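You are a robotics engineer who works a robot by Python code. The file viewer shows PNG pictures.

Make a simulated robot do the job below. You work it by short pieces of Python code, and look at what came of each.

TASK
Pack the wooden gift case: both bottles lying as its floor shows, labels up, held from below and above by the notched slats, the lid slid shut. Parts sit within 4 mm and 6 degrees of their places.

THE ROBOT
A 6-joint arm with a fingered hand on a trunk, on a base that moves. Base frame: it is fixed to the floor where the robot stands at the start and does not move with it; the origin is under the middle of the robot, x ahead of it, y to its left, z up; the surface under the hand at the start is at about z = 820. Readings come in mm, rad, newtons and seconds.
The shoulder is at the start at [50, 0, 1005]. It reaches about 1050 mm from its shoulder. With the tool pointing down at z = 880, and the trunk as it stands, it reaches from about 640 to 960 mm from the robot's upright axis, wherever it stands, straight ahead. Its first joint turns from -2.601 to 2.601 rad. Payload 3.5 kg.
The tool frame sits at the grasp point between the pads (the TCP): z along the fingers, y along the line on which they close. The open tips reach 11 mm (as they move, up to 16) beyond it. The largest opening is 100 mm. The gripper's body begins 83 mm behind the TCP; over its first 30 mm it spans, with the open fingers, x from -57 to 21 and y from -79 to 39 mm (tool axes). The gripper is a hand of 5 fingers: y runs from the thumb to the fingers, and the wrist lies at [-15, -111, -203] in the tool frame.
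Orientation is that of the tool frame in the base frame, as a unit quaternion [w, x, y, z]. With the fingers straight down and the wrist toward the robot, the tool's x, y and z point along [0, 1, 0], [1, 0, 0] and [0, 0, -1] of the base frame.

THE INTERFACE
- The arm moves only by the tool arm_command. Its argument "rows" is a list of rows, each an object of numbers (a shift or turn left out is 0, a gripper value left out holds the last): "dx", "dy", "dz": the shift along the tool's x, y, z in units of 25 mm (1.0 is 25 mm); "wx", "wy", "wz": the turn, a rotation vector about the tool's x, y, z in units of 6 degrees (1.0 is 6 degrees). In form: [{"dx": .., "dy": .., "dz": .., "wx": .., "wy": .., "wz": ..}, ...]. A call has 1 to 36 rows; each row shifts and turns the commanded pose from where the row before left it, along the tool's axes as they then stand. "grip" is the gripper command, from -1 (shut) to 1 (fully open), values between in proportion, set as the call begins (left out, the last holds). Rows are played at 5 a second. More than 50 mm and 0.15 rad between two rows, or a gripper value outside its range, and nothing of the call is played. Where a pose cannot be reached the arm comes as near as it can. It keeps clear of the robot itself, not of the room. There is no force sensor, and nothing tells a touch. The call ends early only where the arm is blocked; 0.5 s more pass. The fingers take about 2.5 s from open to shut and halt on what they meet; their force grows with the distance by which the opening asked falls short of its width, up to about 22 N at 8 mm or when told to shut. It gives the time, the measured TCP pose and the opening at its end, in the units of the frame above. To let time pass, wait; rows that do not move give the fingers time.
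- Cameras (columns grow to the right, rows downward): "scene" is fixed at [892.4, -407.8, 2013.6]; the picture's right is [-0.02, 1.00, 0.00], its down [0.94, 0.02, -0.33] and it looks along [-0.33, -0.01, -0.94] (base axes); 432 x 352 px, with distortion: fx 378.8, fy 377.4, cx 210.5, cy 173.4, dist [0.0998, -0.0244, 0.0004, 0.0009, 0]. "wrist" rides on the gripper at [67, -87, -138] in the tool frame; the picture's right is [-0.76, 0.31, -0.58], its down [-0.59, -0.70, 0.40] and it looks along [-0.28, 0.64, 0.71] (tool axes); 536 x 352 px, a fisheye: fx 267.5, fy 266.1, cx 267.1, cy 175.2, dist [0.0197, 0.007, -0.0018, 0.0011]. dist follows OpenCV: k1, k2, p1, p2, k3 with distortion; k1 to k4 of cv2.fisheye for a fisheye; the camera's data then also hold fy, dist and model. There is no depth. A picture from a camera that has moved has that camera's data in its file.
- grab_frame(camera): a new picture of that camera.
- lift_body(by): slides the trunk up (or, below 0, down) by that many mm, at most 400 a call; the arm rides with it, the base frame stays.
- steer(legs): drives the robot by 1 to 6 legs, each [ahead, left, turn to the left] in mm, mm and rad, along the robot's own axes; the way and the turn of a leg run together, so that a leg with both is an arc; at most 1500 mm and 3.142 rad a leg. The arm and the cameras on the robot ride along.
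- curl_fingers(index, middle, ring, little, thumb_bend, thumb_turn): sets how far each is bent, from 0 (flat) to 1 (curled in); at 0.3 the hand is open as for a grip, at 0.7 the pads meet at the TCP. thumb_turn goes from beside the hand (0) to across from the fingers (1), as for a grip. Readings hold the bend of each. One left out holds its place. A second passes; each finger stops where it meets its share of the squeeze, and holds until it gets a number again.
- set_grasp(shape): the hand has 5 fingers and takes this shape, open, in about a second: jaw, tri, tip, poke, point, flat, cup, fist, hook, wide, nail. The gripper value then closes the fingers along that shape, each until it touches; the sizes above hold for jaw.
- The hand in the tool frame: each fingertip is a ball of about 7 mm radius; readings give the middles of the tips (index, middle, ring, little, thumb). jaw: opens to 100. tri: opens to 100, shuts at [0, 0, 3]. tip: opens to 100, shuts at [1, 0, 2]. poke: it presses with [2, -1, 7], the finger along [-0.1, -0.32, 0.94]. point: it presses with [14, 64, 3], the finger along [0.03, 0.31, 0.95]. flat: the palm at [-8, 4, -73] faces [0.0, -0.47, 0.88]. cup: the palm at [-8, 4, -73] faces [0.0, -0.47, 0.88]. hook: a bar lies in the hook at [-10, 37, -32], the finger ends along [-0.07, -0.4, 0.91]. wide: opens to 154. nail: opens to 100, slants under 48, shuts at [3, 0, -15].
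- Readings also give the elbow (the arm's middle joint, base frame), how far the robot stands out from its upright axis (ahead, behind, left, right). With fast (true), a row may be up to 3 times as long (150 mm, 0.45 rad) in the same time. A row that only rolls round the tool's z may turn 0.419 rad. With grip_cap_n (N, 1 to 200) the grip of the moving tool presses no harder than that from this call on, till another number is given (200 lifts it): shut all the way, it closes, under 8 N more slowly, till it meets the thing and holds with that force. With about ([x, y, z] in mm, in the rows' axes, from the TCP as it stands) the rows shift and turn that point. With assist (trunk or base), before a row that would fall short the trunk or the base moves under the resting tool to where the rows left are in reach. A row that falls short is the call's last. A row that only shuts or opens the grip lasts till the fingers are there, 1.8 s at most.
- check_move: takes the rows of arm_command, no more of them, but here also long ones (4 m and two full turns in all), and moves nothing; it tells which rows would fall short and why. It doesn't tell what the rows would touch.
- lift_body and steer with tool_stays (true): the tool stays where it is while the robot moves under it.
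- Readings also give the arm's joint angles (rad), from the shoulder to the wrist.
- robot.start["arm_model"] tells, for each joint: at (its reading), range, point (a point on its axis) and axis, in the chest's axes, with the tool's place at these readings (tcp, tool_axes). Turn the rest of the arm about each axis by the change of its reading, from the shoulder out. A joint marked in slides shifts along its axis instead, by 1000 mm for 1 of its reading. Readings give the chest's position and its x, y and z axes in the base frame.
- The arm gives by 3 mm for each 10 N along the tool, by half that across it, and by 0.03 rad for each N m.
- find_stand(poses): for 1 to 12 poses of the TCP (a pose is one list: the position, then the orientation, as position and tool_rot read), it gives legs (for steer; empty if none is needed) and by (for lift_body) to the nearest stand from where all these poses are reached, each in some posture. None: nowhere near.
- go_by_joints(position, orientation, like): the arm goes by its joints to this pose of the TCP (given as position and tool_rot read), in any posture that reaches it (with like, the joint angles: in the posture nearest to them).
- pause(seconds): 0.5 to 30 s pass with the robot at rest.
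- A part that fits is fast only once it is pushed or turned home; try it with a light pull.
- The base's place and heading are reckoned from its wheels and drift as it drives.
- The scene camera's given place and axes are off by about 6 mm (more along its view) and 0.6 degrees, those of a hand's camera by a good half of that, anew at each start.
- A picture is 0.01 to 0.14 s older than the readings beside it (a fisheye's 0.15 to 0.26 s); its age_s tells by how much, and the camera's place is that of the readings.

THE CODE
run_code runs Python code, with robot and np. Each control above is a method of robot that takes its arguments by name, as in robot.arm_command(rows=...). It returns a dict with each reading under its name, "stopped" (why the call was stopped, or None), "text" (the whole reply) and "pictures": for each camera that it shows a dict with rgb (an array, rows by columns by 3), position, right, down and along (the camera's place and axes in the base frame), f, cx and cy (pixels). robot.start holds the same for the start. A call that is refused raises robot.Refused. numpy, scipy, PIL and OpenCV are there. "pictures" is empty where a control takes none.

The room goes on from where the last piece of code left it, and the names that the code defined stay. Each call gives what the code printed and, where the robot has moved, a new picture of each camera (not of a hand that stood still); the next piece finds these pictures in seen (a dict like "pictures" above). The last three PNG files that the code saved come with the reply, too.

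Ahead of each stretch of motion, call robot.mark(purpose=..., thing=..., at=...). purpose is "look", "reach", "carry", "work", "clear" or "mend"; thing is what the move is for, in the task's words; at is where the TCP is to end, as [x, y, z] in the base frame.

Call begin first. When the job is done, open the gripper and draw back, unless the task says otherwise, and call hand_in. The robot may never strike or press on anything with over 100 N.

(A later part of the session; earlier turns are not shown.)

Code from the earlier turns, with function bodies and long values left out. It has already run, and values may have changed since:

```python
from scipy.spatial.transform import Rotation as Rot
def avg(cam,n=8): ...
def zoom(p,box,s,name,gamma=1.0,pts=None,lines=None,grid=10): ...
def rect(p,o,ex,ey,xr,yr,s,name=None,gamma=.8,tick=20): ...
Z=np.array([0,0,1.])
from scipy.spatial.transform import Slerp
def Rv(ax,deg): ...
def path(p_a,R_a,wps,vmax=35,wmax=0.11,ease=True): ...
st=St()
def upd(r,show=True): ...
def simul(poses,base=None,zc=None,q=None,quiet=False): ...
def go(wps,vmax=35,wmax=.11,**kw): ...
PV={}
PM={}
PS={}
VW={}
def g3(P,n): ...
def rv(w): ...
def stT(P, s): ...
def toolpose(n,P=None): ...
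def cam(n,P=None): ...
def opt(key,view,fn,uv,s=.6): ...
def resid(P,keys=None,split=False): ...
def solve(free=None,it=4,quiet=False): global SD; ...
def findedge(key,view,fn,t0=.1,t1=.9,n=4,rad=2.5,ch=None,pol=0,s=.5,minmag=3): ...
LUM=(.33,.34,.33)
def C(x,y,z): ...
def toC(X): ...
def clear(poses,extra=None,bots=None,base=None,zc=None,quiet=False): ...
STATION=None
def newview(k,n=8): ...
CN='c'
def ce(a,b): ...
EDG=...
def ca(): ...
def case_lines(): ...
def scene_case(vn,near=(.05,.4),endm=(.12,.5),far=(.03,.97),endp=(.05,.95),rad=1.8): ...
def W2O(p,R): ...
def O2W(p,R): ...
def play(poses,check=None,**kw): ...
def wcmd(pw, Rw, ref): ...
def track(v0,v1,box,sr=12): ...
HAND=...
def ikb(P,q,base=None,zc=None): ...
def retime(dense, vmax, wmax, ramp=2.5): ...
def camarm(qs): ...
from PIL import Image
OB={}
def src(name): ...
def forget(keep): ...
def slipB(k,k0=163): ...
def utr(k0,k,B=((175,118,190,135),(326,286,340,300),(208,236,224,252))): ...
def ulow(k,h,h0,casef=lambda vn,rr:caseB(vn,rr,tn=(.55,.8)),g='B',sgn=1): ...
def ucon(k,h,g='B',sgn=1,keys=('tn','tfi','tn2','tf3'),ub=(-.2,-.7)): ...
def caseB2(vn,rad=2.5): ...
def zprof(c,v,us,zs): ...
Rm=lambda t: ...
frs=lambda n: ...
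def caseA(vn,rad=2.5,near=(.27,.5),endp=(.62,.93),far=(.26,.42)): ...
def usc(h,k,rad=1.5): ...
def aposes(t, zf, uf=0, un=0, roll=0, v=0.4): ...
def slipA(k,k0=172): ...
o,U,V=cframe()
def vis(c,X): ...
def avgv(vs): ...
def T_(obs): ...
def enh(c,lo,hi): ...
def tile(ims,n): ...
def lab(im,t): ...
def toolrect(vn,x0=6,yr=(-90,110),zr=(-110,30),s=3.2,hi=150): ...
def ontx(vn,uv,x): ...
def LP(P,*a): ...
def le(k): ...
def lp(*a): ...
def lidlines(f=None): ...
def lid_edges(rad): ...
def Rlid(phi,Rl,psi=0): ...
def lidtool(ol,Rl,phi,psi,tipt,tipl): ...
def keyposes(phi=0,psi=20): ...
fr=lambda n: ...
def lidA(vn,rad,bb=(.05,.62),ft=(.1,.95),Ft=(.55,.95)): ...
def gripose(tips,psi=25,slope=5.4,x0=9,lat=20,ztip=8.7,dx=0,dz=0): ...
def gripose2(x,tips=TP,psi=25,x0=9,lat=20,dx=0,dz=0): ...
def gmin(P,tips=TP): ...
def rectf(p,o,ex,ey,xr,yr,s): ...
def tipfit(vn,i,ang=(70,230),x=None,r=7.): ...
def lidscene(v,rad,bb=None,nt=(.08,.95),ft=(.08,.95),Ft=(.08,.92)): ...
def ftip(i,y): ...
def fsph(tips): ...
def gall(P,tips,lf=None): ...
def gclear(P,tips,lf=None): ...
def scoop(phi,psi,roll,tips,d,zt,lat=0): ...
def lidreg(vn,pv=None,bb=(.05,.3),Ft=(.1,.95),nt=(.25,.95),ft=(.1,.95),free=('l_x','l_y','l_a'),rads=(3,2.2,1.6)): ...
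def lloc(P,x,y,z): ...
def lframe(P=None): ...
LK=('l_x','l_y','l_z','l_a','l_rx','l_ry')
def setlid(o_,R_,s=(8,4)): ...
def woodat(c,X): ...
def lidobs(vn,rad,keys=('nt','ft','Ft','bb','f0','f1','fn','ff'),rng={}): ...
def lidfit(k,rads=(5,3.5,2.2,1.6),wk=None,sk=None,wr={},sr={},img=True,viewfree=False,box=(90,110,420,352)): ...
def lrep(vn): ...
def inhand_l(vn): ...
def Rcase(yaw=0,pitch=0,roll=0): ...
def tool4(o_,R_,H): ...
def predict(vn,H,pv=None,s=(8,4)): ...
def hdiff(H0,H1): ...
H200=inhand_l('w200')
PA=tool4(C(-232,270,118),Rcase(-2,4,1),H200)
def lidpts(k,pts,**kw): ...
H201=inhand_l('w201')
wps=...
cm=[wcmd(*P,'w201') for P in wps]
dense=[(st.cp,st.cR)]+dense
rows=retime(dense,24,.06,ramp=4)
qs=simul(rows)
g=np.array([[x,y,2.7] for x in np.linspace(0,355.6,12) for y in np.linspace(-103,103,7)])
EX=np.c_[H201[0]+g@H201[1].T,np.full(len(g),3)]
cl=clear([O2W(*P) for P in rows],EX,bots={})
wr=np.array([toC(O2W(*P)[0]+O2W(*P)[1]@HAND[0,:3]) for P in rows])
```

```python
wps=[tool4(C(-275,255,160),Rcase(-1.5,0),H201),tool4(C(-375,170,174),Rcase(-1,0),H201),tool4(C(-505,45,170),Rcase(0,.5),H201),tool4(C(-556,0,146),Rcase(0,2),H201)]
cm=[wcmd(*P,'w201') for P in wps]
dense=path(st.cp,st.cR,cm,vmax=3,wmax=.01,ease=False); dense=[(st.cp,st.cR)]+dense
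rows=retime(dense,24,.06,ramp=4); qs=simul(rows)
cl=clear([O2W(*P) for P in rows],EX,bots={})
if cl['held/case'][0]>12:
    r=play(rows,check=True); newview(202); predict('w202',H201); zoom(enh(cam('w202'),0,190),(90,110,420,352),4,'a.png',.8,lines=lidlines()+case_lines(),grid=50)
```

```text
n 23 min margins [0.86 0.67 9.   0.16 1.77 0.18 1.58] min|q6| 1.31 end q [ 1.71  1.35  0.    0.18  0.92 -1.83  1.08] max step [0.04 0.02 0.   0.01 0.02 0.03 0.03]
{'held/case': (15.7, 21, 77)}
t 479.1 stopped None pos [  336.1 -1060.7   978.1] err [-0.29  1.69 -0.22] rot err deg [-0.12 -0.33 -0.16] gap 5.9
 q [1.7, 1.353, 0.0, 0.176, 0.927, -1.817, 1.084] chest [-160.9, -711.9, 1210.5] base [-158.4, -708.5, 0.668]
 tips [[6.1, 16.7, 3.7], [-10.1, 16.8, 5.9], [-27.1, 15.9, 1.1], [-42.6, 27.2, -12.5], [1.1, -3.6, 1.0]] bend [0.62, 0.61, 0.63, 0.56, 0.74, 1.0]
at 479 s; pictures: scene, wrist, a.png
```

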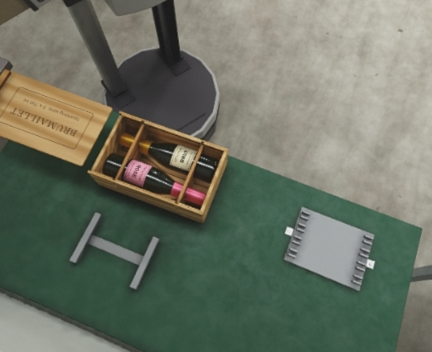

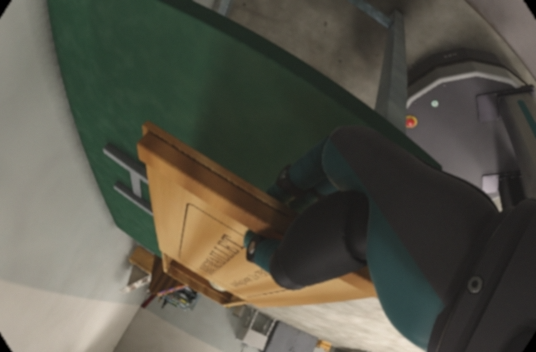

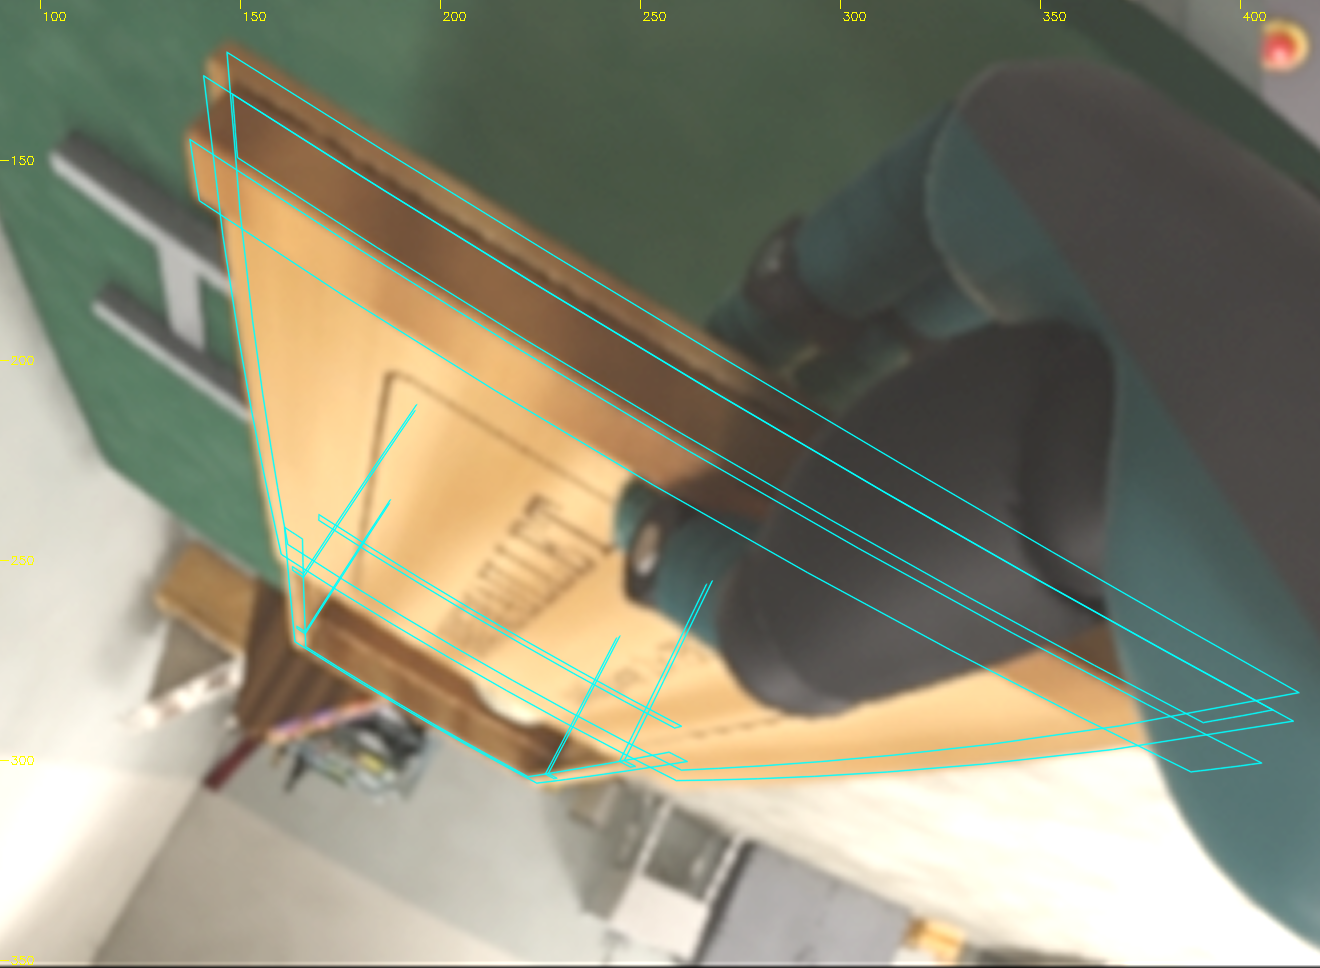

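```python
print(src('ed')); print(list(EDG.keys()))
w=avg('scene',40); VW['s202']['rgb']=w['rgb']; VW['w202']['rgb']=avg('wrist',24)['rgb']
forget(['none']); c0=[PV[CN+'_'+k] for k in 'xya']
for k in 'xya': PM[CN+'_'+k]=PV[CN+'_'+k]; PS[CN+'_'+k]=3
for rad in (2,1.6):
    scene_case('s202',near=(.05,.95),endm=(.12,.88),rad=rad); solve(lambda n:n.startswith(CN+'_'),it=2)
print('case shift',np.array([PV[CN+'_'+k] for k in 'xya'])-c0)
forget(['none'])
for a in 'xyz': PS['w202t'+a]=3; PS['w202w'+a]=.3
lidfit(202,rads=(3,2.2,1.6),viewfree=True,img=False); print(g3(PV,'w202t'),g3(PV,'w202w')); H202=inhand_l('w202'); hdiff(H201,H202)
rect(cam('s202'),C(0,0,126),U,V,(-300,-80),(-130,130),4.5,'a.png',gamma=.7)
zoom(enh(cam('w202'),0,220),(145,225,285,320),10,'b.png',.8,grid=10)
```

```text
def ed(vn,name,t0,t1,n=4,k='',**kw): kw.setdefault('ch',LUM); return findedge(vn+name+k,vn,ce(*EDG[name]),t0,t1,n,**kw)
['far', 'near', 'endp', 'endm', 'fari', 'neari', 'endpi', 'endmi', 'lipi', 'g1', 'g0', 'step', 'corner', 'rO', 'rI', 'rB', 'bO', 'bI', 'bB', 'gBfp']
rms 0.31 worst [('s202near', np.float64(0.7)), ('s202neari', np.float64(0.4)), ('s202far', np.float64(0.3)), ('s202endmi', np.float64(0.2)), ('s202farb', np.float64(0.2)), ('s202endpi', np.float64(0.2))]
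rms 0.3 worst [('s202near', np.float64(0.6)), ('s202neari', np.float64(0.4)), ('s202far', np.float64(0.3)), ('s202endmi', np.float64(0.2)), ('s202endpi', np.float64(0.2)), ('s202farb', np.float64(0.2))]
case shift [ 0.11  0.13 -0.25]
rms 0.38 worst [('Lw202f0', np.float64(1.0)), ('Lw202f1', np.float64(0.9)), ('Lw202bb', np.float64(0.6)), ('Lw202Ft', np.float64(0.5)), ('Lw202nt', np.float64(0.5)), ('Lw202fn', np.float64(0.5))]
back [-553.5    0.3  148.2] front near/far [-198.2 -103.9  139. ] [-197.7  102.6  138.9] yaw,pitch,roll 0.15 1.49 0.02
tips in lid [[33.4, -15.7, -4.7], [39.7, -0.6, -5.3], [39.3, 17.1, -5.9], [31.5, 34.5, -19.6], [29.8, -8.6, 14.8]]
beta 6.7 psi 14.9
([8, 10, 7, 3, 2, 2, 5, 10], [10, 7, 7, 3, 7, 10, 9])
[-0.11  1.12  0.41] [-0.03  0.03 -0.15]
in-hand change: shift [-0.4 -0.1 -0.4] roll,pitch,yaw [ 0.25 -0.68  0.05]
at 479 s; pictures: a.png, b.png
```

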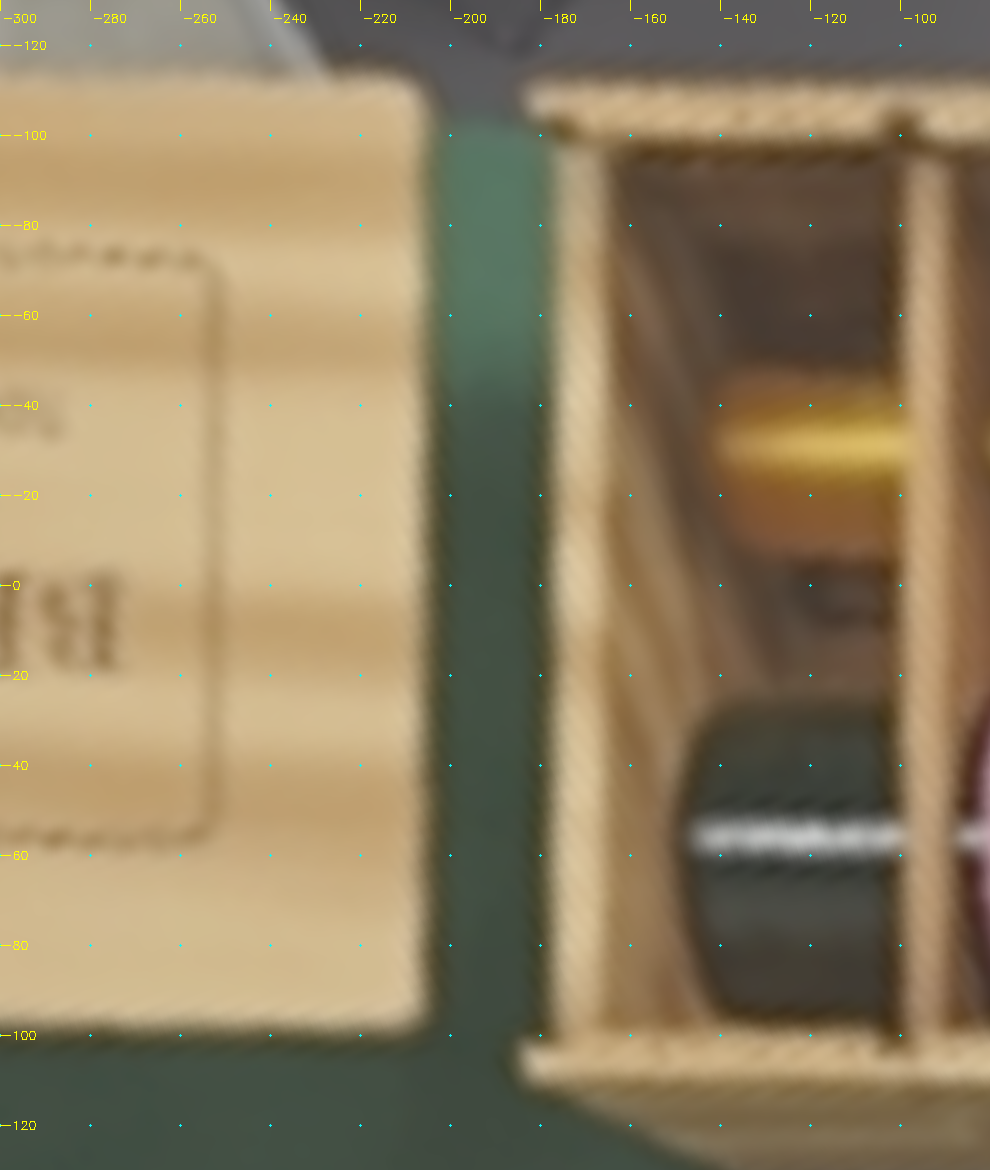

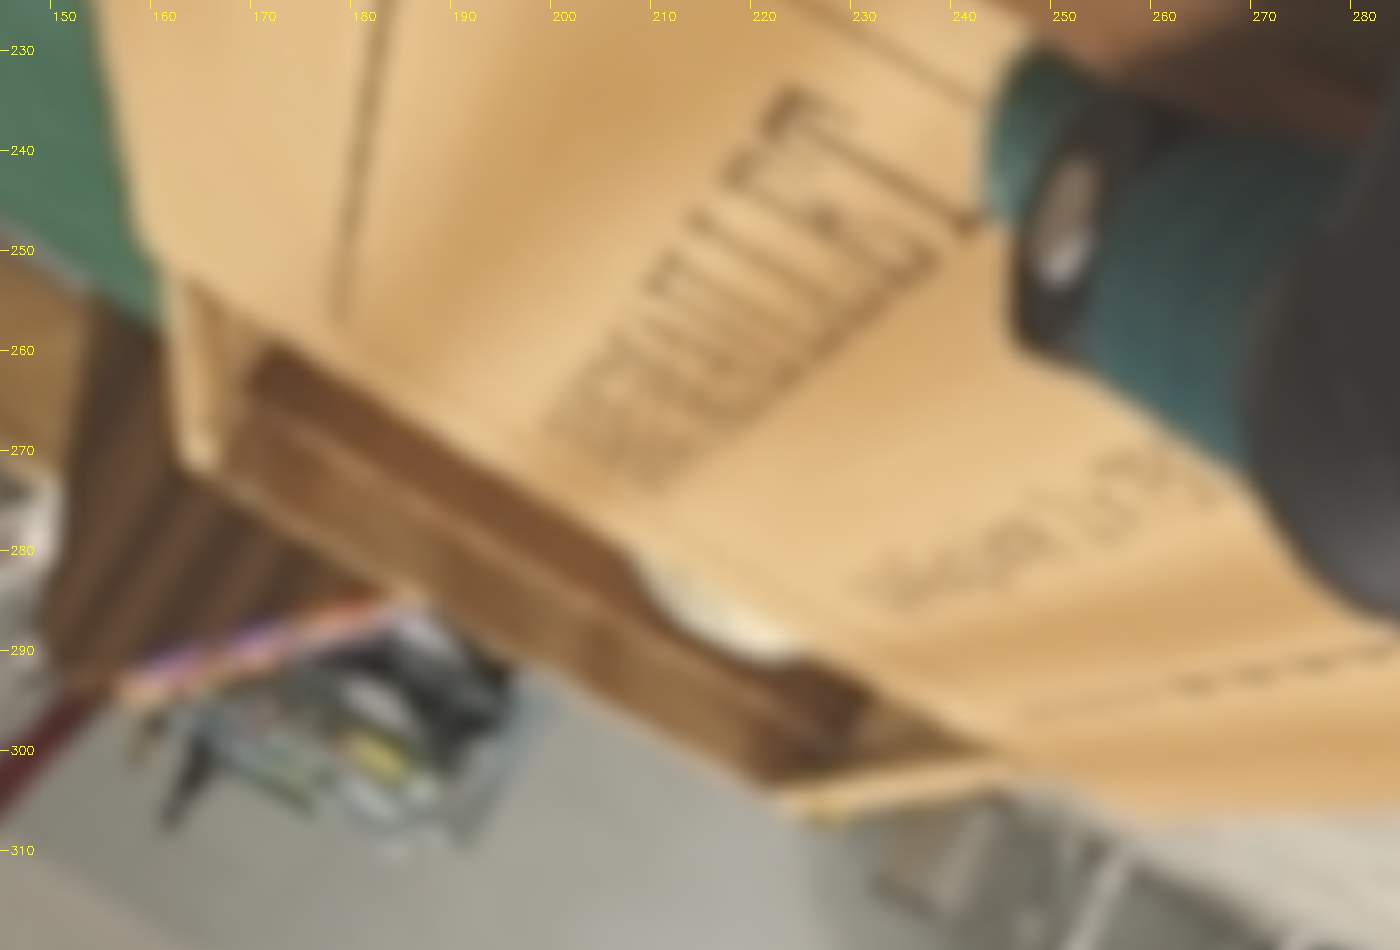

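```python
def lidgo(uf,vf,zf,pitch,H,view,yaw=0,roll=0):
    R_=Rcase(yaw,pitch,roll); return wcmd(*tool4(C(uf,vf,zf)-R_[:,0]*PV['l_L'],R_,H),view)
P=lidgo(-192,0,117.5,1.0,H202,'w202')
r=go([P],vmax=8,wmax=.02,check=False); newview(203,24); predict('w203',H202,'w202')
def wcase(vn,rad=2,far=(.05,.8),near=(.05,.8)):
    # case rim as seen past the lid's front edge
    return [len(findedge(vn+'ep',vn,ce(('L','W','H'),('L','-W','H')),.5,.9,4,rad=rad,ch=(1,0,-1),s=.5)),
            len(findedge(vn+'fr',vn,ce(('L','W','H'),('-L','W','H')),*far,4,rad=rad,ch=LUM,s=.5)),
            len(findedge(vn+'nr',vn,ce(('L','-W','H'),('-L','-W','H')),*near,4,rad=rad,ch=(1,0,-1),s=.5))]
def lidcase(k,rads=(3,2.2,1.6),wk=None,sk=None,wr={},sr={},**kw):
    vn='w%d'%k
    for a in 'xyz': PS[vn+'t'+a]=2; PS[vn+'w'+a]=.25
    print(wcase(vn,2.2,**kw)); lidfit(k,rads=rads,viewfree=True,img=False,wk=wk,sk=sk,wr=wr,sr=sr); print('view',g3(PV,vn+'t'),g3(PV,vn+'w'),[(x,np.round(v*.5,1).tolist()) for x,v in resid(PV,[x for x in (vn+'ep',vn+'fr',vn+'nr') if x in OB],True).items()])
def lidpics(k):
    a=rect(cam('s%d'%k),C(0,0,122),U,V,(-260,-120),(-125,-70),5,gamma=.7); b=rect(cam('s%d'%k),C(0,0,122),U,V,(-260,-120),(70,125),5,gamma=.7)
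    Image.fromarray(np.vstack([a,b])).save('a.png'); zoom(enh(cam('w%d'%k),0,220),(145,230,285,320),10,'b.png',.8,grid=10)
lidcase(203); H203=inhand_l('w203'); hdiff(H202,H203); lidpics(203)
```

```text
t 480.7 stopped None pos [  337.7 -1056.9   952.8] err [-0.26 -0.04 -1.26] rot err deg [-0.23  0.17 -0.04] gap 5.9
 q [1.695, 1.314, 0.0, 0.18, 0.923, -1.792, 1.061] chest [-160.9, -711.9, 1210.5] base [-158.4, -708.5, 0.668]
 tips [[6.1, 16.7, 3.7], [-10.1, 16.8, 5.9], [-27.1, 15.9, 1.1], [-42.6, 27.2, -12.5], [1.1, -3.6, 1.0]] bend [0.62, 0.61, 0.63, 0.56, 0.74, 1.0]
[4, 4, 4]
rms 0.4 worst [('Lw203f0', np.float64(1.0)), ('Lw203f1', np.float64(0.8)), ('Lw203nt', np.float64(0.8)), ('Lw203bb', np.float64(0.6)), ('w203ep', np.float64(0.6)), ('w203nr', np.float64(0.4))]
back [-550.     0.2  121.8] front near/far [-194.8 -104.2  114.3] [-194.2  102.3  112.7] yaw,pitch,roll 0.19 1.34 0.44
tips in lid [[34.2, -15.8, -5.0], [40.5, -0.7, -5.5], [40.2, 17.0, -6.1], [32.4, 34.4, -19.8], [30.6, -8.7, 14.5]]
beta 6.9 psi 14.9
([7, 10, 7, 3, 2, 1, 6, 10], [10, 8, 7, 5, 7, 10, 10])
view [-1.58  0.63 -1.2 ] [ 0.02  0.01 -0.03] [('w203ep', [0.0, -0.2, -0.2, -0.5]), ('w203fr', [-0.1, -0.1, -0.2, -0.2]), ('w203nr', [0.2, 0.3, 0.2, -0.0])]
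in-hand change: shift [-0.8  0.1  0.3] roll,pitch,yaw [ 0.03  0.16 -0.01]
at 481 s; pictures: scene, wrist, a.png, b.png
```

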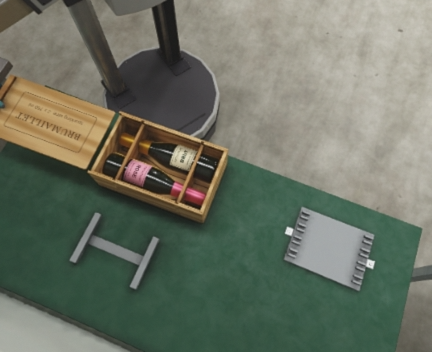

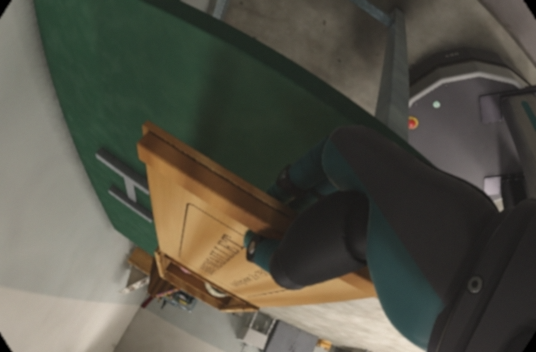

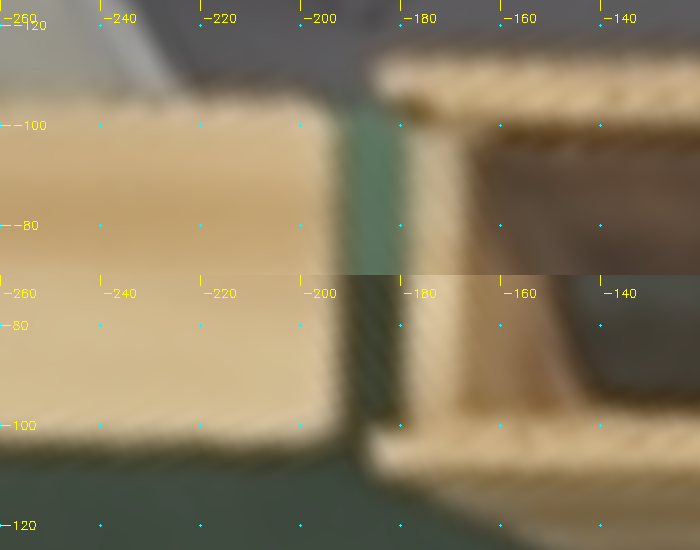

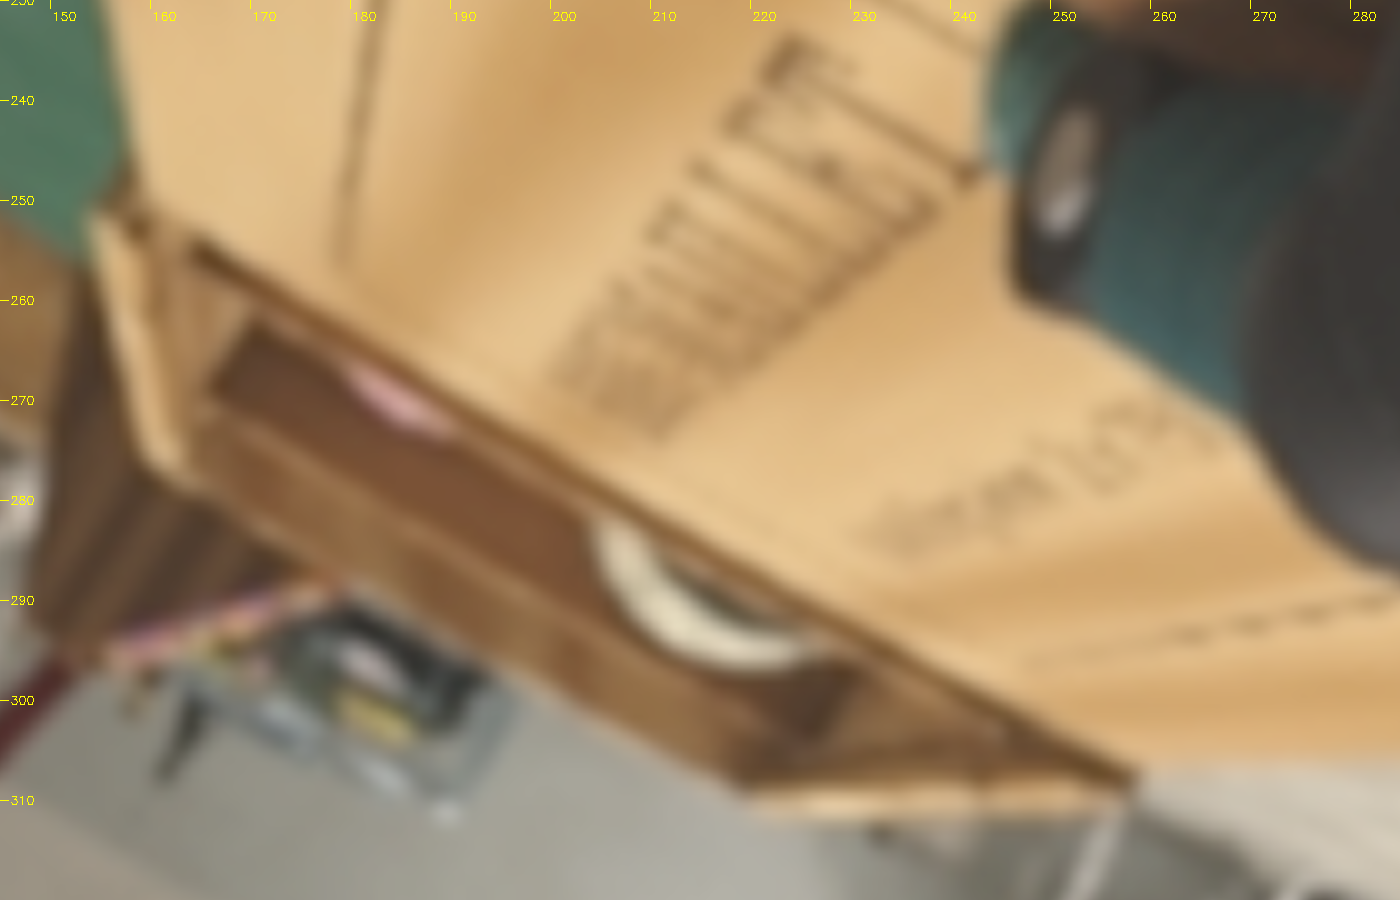

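```python
def lnudge(du=0,dv=0,dz=0,pitch=0,roll=0,yaw=0,H=None,piv=355.6,base=None):
    # turn about a point on the lid's centre line, piv mm from its back edge; +pitch: front down, +yaw: front toward -v
    Rst,_=stT(PV,STATION); Rk=Rst.T@Rcase(); p,R=(st.cp,st.cR) if base is None else base; H=HL if H is None else H
    c=p+R@(H[0]+H[1][:,0]*piv); D=Rv(Z,yaw)@Rv(Rk[:,1],pitch)@Rv(Rk[:,0],roll)
    return c+D@(p-c)+Rk[:,0]*du-Rk[:,1]*dv+Z*dz,D@R
HL=H203
ps=[lnudge(2,1.2,3,roll=-.3),lnudge(7,1.2,4,roll=-.3),lnudge(12,1.2,4,roll=-.3),lnudge(16,1.2,4,roll=-.3)]
r=play(ps,check=False); newview(204,24); predict('w204',H203,'w203'); lidcase(204); H204=inhand_l('w204'); hdiff(H203,H204); lidpics(204)
print(track('w203','w204',(195,235,235,275),6),track('w203','w204',(135,118,160,160),6))
```

```text
t 481.8 stopped None pos [  344.1 -1041.5   957.6] err [ 0.19  0.47 -0.5 ] rot err deg [ 0.14 -0.05  0.01] gap 5.7
 q [1.676, 1.314, 0.0, 0.169, 0.935, -1.778, 1.072] chest [-160.8, -711.8, 1210.5] base [-158.4, -708.5, 0.668]
 tips [[6.1, 16.7, 3.7], [-10.1, 16.8, 5.9], [-27.1, 15.9, 1.1], [-42.6, 27.2, -12.5], [1.1, -3.6, 1.0]] bend [0.62, 0.61, 0.63, 0.56, 0.74, 1.0]
[4, 4, 4]
rms 0.47 worst [('Lw204f0', np.float64(1.0)), ('Lw204nt', np.float64(0.9)), ('Lw204f1', np.float64(0.8)), ('w204nr', np.float64(0.6)), ('Lw204fn', np.float64(0.6)), ('Lw204Ft', np.float64(0.6))]
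back [-535.2    0.7  124.8] front near/far [-180. -104.  119.] [-179.1  102.5  119.2] yaw,pitch,roll 0.23 0.92 -0.05
tips in lid [[33.4, -15.5, -4.6], [39.8, -0.4, -5.1], [39.5, 17.2, -5.6], [31.7, 34.7, -19.3], [29.9, -8.4, 15.0]]
beta 6.6 psi 15.0
([8, 10, 7, 3, 2, 2, 5, 10], [10, 8, 7, 7, 7, 10, 10])
view [-2.17 -0.77 -1.57] [-0.1   0.01 -0.2 ] [('w204ep', [0.0, -0.2, -0.3, -0.2]), ('w204fr', [-0.2, -0.0, -0.1, -0.0]), ('w204nr', [0.4, 0.4, 0.3, 0.3])]
in-hand change: shift [ 0.7 -0.3 -0.6] roll,pitch,yaw [-0.12 -0.26  0.16]
(0.0, 0.25, 0.99) (0.0, -0.25, 1.0)
at 482 s; pictures: scene, wrist, a.png, b.png
```

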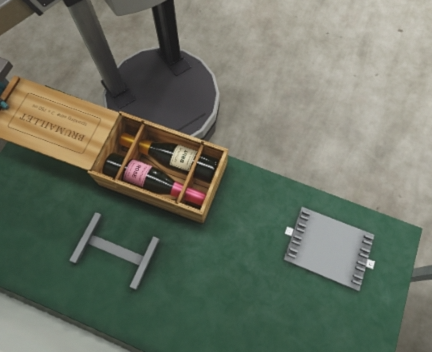

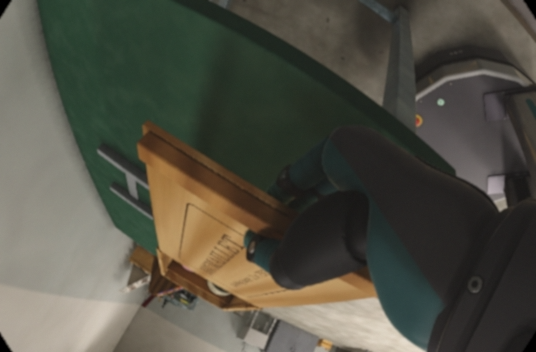

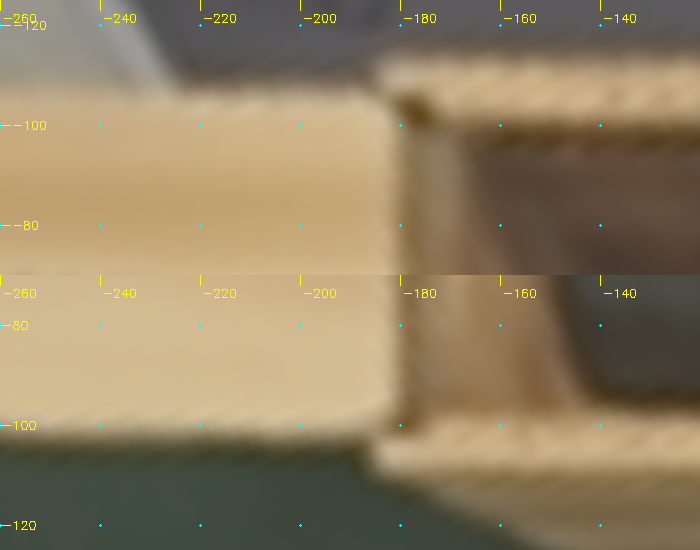

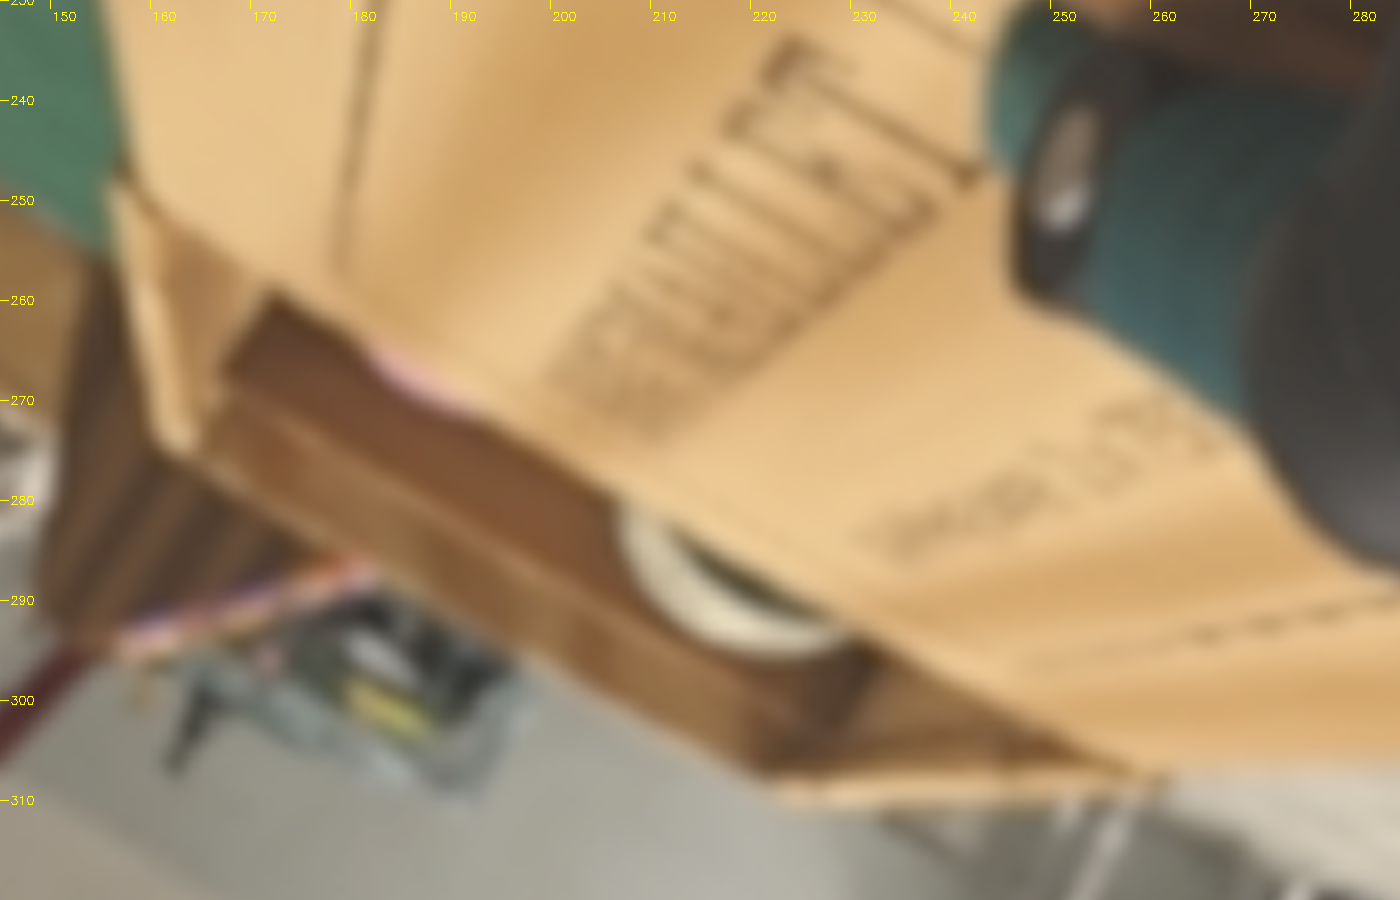

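```python
HL=H204
ps=[lnudge(1,.6,-3.5),lnudge(1.5,.6,-7.5),lnudge(1.5,.6,-10.5)]
r=play(ps,check=False); newview(205,24); predict('w205',H204,'w204'); lidcase(205); H205=inhand_l('w205'); hdiff(H204,H205); lidpics(205)
print(track('w204','w205',(195,235,235,275),6),track('w204','w205',(135,118,160,160),6))
```

```text
t 482.8 stopped None pos [  347.2 -1040.3   945.7] err [ 2.26  0.42 -1.9 ] rot err deg [0.07 0.04 0.11] gap 5.6
 q [1.67, 1.297, 0.0, 0.173, 0.935, -1.766, 1.059] chest [-160.8, -711.8, 1210.5] base [-158.4, -708.5, 0.668]
 tips [[6.1, 16.7, 3.7], [-10.1, 16.8, 5.9], [-27.1, 15.9, 1.1], [-42.6, 27.2, -12.5], [1.1, -3.6, 1.0]] bend [0.62, 0.61, 0.63, 0.56, 0.74, 1.0]
[4, 4, 4]
rms 0.38 worst [('Lw205f0', np.float64(0.8)), ('Lw205f1', np.float64(0.8)), ('Lw205bb', np.float64(0.7)), ('Ls205Ft', np.float64(0.6)), ('w205nr', np.float64(0.6)), ('Ls205f0', np.float64(0.6))]
back [-533.1    2.6  114. ] front near/far [-178.  -102.5  110.2] [-176.9  104.   110.3] yaw,pitch,roll 0.29 0.59 -0.04
tips in lid [[34.6, -15.8, -5.2], [40.9, -0.7, -5.8], [40.5, 17.0, -6.3], [32.7, 34.5, -20.0], [31.1, -8.7, 14.4]]
beta 6.5 psi 14.9
([5, 10, 7, 3, 2, 1, 6, 10], [10, 8, 7, 7, 7, 10, 10])
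view [-2.17  0.04 -1.31] [ 0.07 -0.09 -0.17] [('w205ep', [-0.0, -0.1, -0.1, -0.3]), ('w205fr', [-0.0, 0.0, 0.1, 0.0]), ('w205nr', [0.3, 0.3, 0.3, 0.1])]
in-hand change: shift [-1.1  0.3  0.6] roll,pitch,yaw [ 0.04 -0.12 -0.07]
(-0.25, 0.5, 0.99) (-0.25, 0.25, 1.0)
at 483 s; pictures: scene, wrist, a.png, b.png
```

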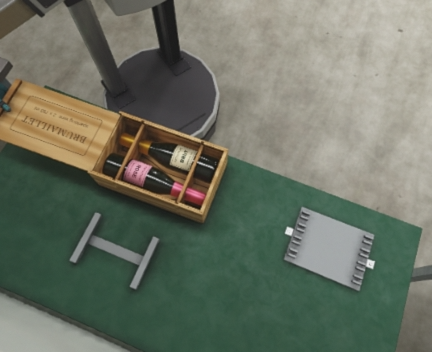

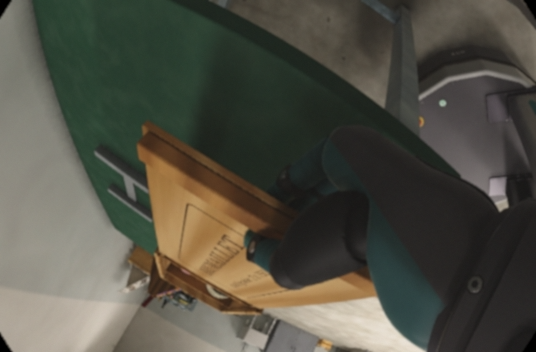

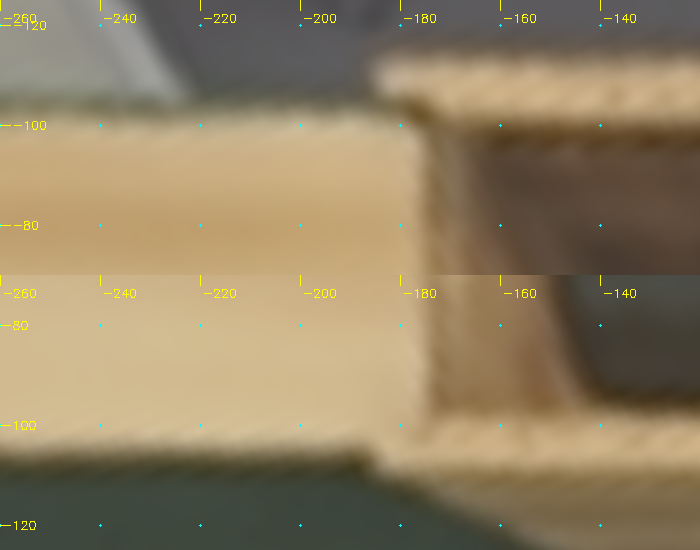

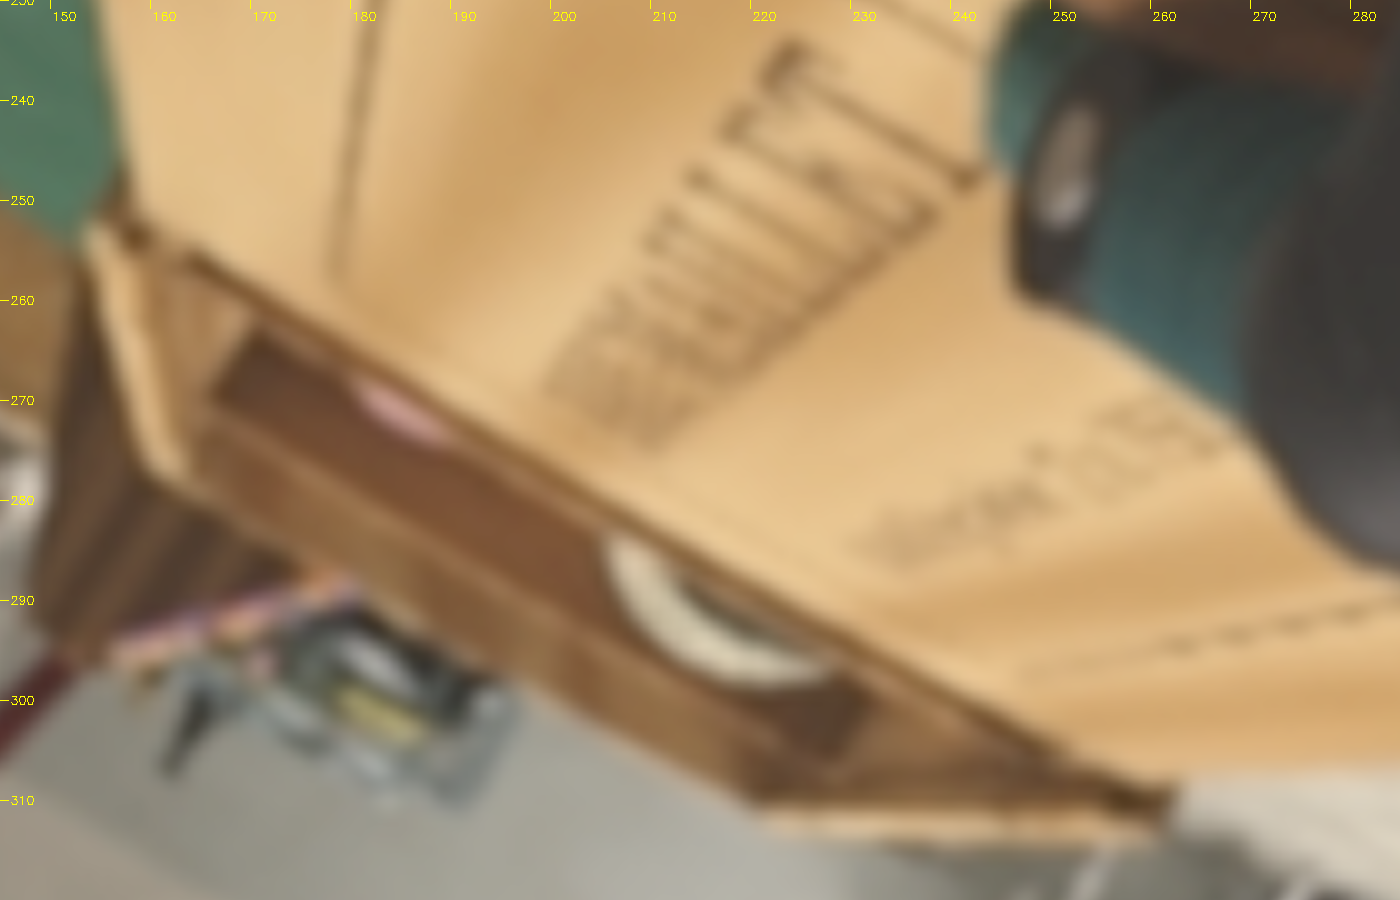

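```python
HL=H205
robot.mark(purpose='work',thing='lid',at=[float(x) for x in lnudge(280,0,0)[0]])
b=lnudge(0,0,0,pitch=.3,piv=30); b=lnudge(0,-.9,-1.5,yaw=-.12,base=b,piv=30)
ps=[lnudge(1.5,base=b),lnudge(6,base=b),lnudge(12,base=b)]
r=play(ps,check=False); newview(206,24); predict('w206',H205,'w205'); lidcase(206); H206=inhand_l('w206'); hdiff(H205,H206); lidpics(206)
print(track('w205','w206',(195,235,235,275),6),track('w205','w206',(135,118,160,160),6),'case',track('s202','s206',(185,140,230,225),3))
```

```text
t 483.9 stopped None pos [  347.8 -1028.9   945.7] err [ 0.03  0.08 -0.39] rot err deg [-0.04 -0.   -0.05] gap 5.6
 q [1.658, 1.295, 0.0, 0.164, 0.934, -1.751, 1.063] chest [-160.8, -711.8, 1210.5] base [-158.4, -708.5, 0.668]
 tips [[6.1, 16.7, 3.7], [-10.1, 16.8, 5.9], [-27.1, 15.9, 1.1], [-42.6, 27.2, -12.5], [2.2, -2.8, 1.1]] bend [0.62, 0.61, 0.63, 0.56, 0.74, 1.0]
[4, 4, 4]
rms 0.37 worst [('Lw206f0', np.float64(1.0)), ('Lw206bb', np.float64(0.9)), ('w206nr', np.float64(0.7)), ('Lw206f1', np.float64(0.6)), ('w206ep', np.float64(0.5)), ('Ls206ft', np.float64(0.4))]
back [-521.     1.2  113.3] front near/far [-165.6 -103.   110.9] [-165.1  103.5  110.8] yaw,pitch,roll 0.15 0.4 0.05
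tips in lid [[34.7, -15.9, -5.3], [41.0, -0.8, -6.0], [40.7, 16.9, -6.6], [32.7, 34.3, -20.2], [31.4, -9.9, 13.5]]
beta 5.7 psi 14.9
([7, 10, 7, 3, 2, 1, 6, 10], [10, 9, 7, 7, 7, 10, 10])
view [-0.71  0.77 -2.44] [-0.08 -0.05 -0.18] [('w206ep', [-0.1, -0.2, -0.3, -0.3]), ('w206fr', [-0.1, -0.1, -0.0, 0.0]), ('w206nr', [0.3, 0.3, 0.4, 0.2])]
in-hand change: shift [-0.2  0.1 -0.3] roll,pitch,yaw [ 0.13 -0.71 -0.05]
(-0.5, 1.0, 0.98) (0.5, -0.75, 1.0) case (0.0, 0.0, 1.0)
at 484 s; pictures: scene, wrist, a.png, b.png
```

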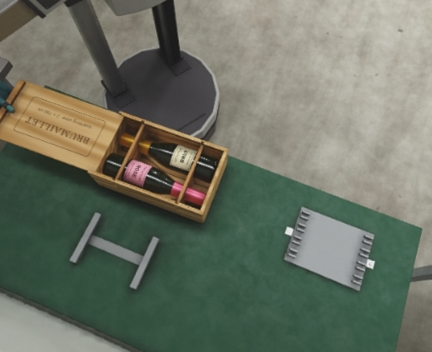

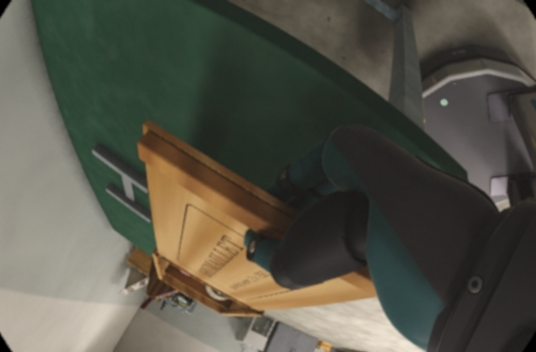

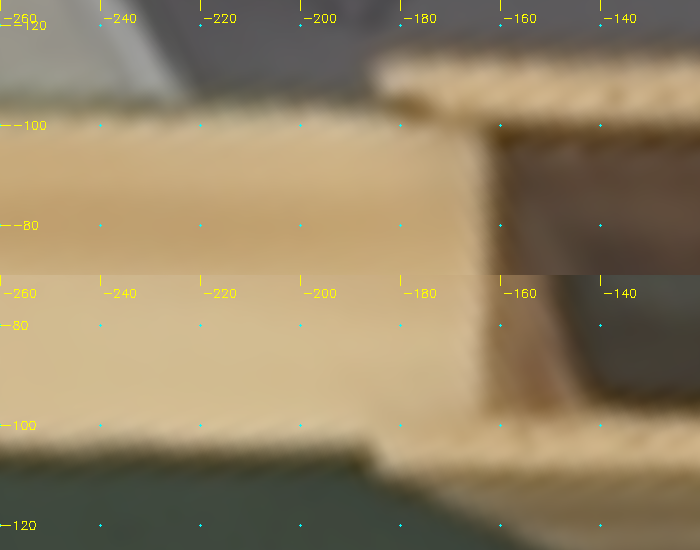

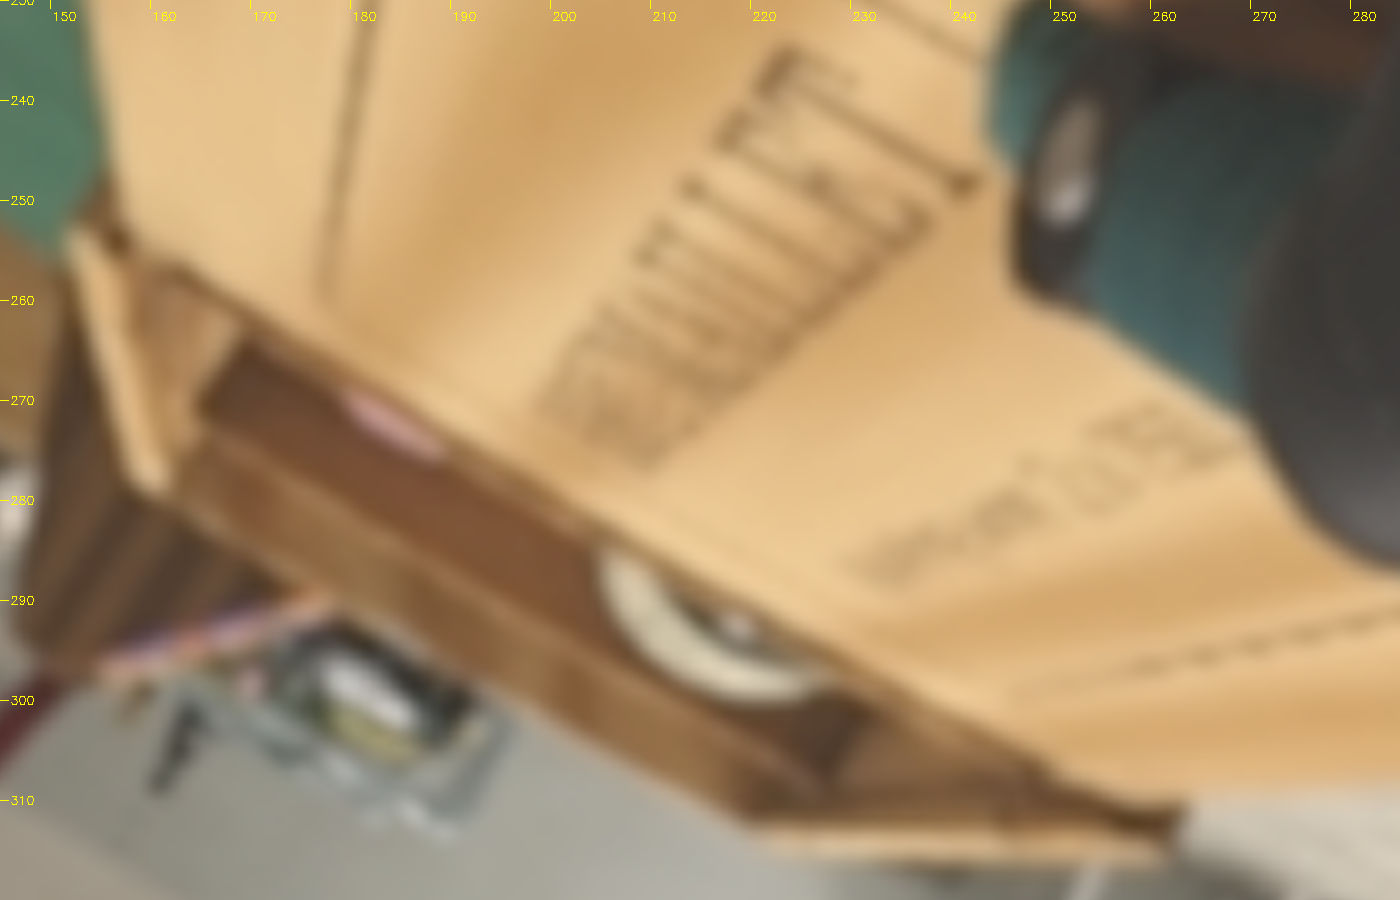

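```python
HL=H206
b=lnudge(0,-.8,-4,pitch=-.8,piv=30)
def slide(du,b=None,tb=40,v=12):
    b=(st.cp,st.cR) if b is None else b; sl=Slerp([0,1],Rot.from_matrix([st.cR,b[1]])); d=lnudge(1)[0]-st.cp
    dense=[(st.cp+d*s+(b[0]-st.cp)*min(1,s/tb),sl(min(1,s/tb)).as_matrix()) for s in np.linspace(0,du,80)]
    return retime(dense,v,.03,ramp=2)
def chk_l(k,Hp,**kw):
    newview(k,16); predict('w%d'%k,Hp,'w%d'%(k-1)); lidcase(k,**kw); H=inhand_l('w%d'%k); hdiff(Hp,H)
    print(track('w%d'%(k-1),'w%d'%k,(195,235,235,275),6),track('w%d'%(k-1),'w%d'%k,(135,118,160,160),6),'case',track('s202','s%d'%k,(195,145,230,225),3)); return H
r=play(slide(72,b),check=True); H207=chk_l(207,H206,far=(.05,.6),near=(.05,.6))
rect(cam('s207'),C(0,0,120),U,V,(-260,200),(-130,130),3,'a.png',gamma=.7)
```

```text
t 485.9 stopped None pos [ 369.2 -959.1  942.8] err [0.21 1.23 0.75] rot err deg [-0.08 -0.15  0.13] gap 5.6
 q [1.564, 1.265, 0.0, 0.124, 0.977, -1.667, 1.093] chest [-160.8, -711.6, 1210.5] base [-158.4, -708.5, 0.668]
 tips [[6.1, 16.7, 3.7], [-10.1, 16.8, 5.9], [-27.1, 15.9, 1.1], [-42.6, 27.2, -12.5], [1.5, -2.7, 0.5]] bend [0.62, 0.61, 0.63, 0.56, 0.74, 1.0]
[4, 4, 4]
rms 0.55 worst [('Ls207ft', np.float64(1.1)), ('Lw207nt', np.float64(1.0)), ('Lw207f0', np.float64(1.0)), ('Lw207f1', np.float64(0.7)), ('Lw207fn', np.float64(0.6)), ('Lw207Ft', np.float64(0.6))]
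back [-448.5    1.2  108.9] front near/far [ -93.5 -104.   112.4] [-92.3 102.4 112.8] yaw,pitch,roll 0.32 -0.59 -0.13
tips in lid [[33.2, -15.4, -4.5], [39.5, -0.3, -5.2], [39.2, 17.4, -5.8], [31.2, 34.9, -19.3], [29.5, -8.6, 14.2]]
beta 5.4 psi 15.0
([8, 9, 7, 3, 2, 1, 6, 10], [10, 8, 7, 7, 7, 10, 10])
view [-0.99 -0.33 -1.85] [-0.19  0.04 -0.25] [('w207ep', [0.1, -0.1, -0.4, -0.4]), ('w207fr', [-0.1, -0.1, -0.1, 0.0]), ('w207nr', [0.3, 0.2, 0.2, 0.3])]
in-hand change: shift [ 1.5 -0.6 -1.1] roll,pitch,yaw [-0.06 -0.35  0.16]
(0.0, 0.25, 0.99) (0.25, -0.25, 0.99) case (0.0, 0.0, 1.0)
at 486 s; pictures: scene, wrist, a.png
```

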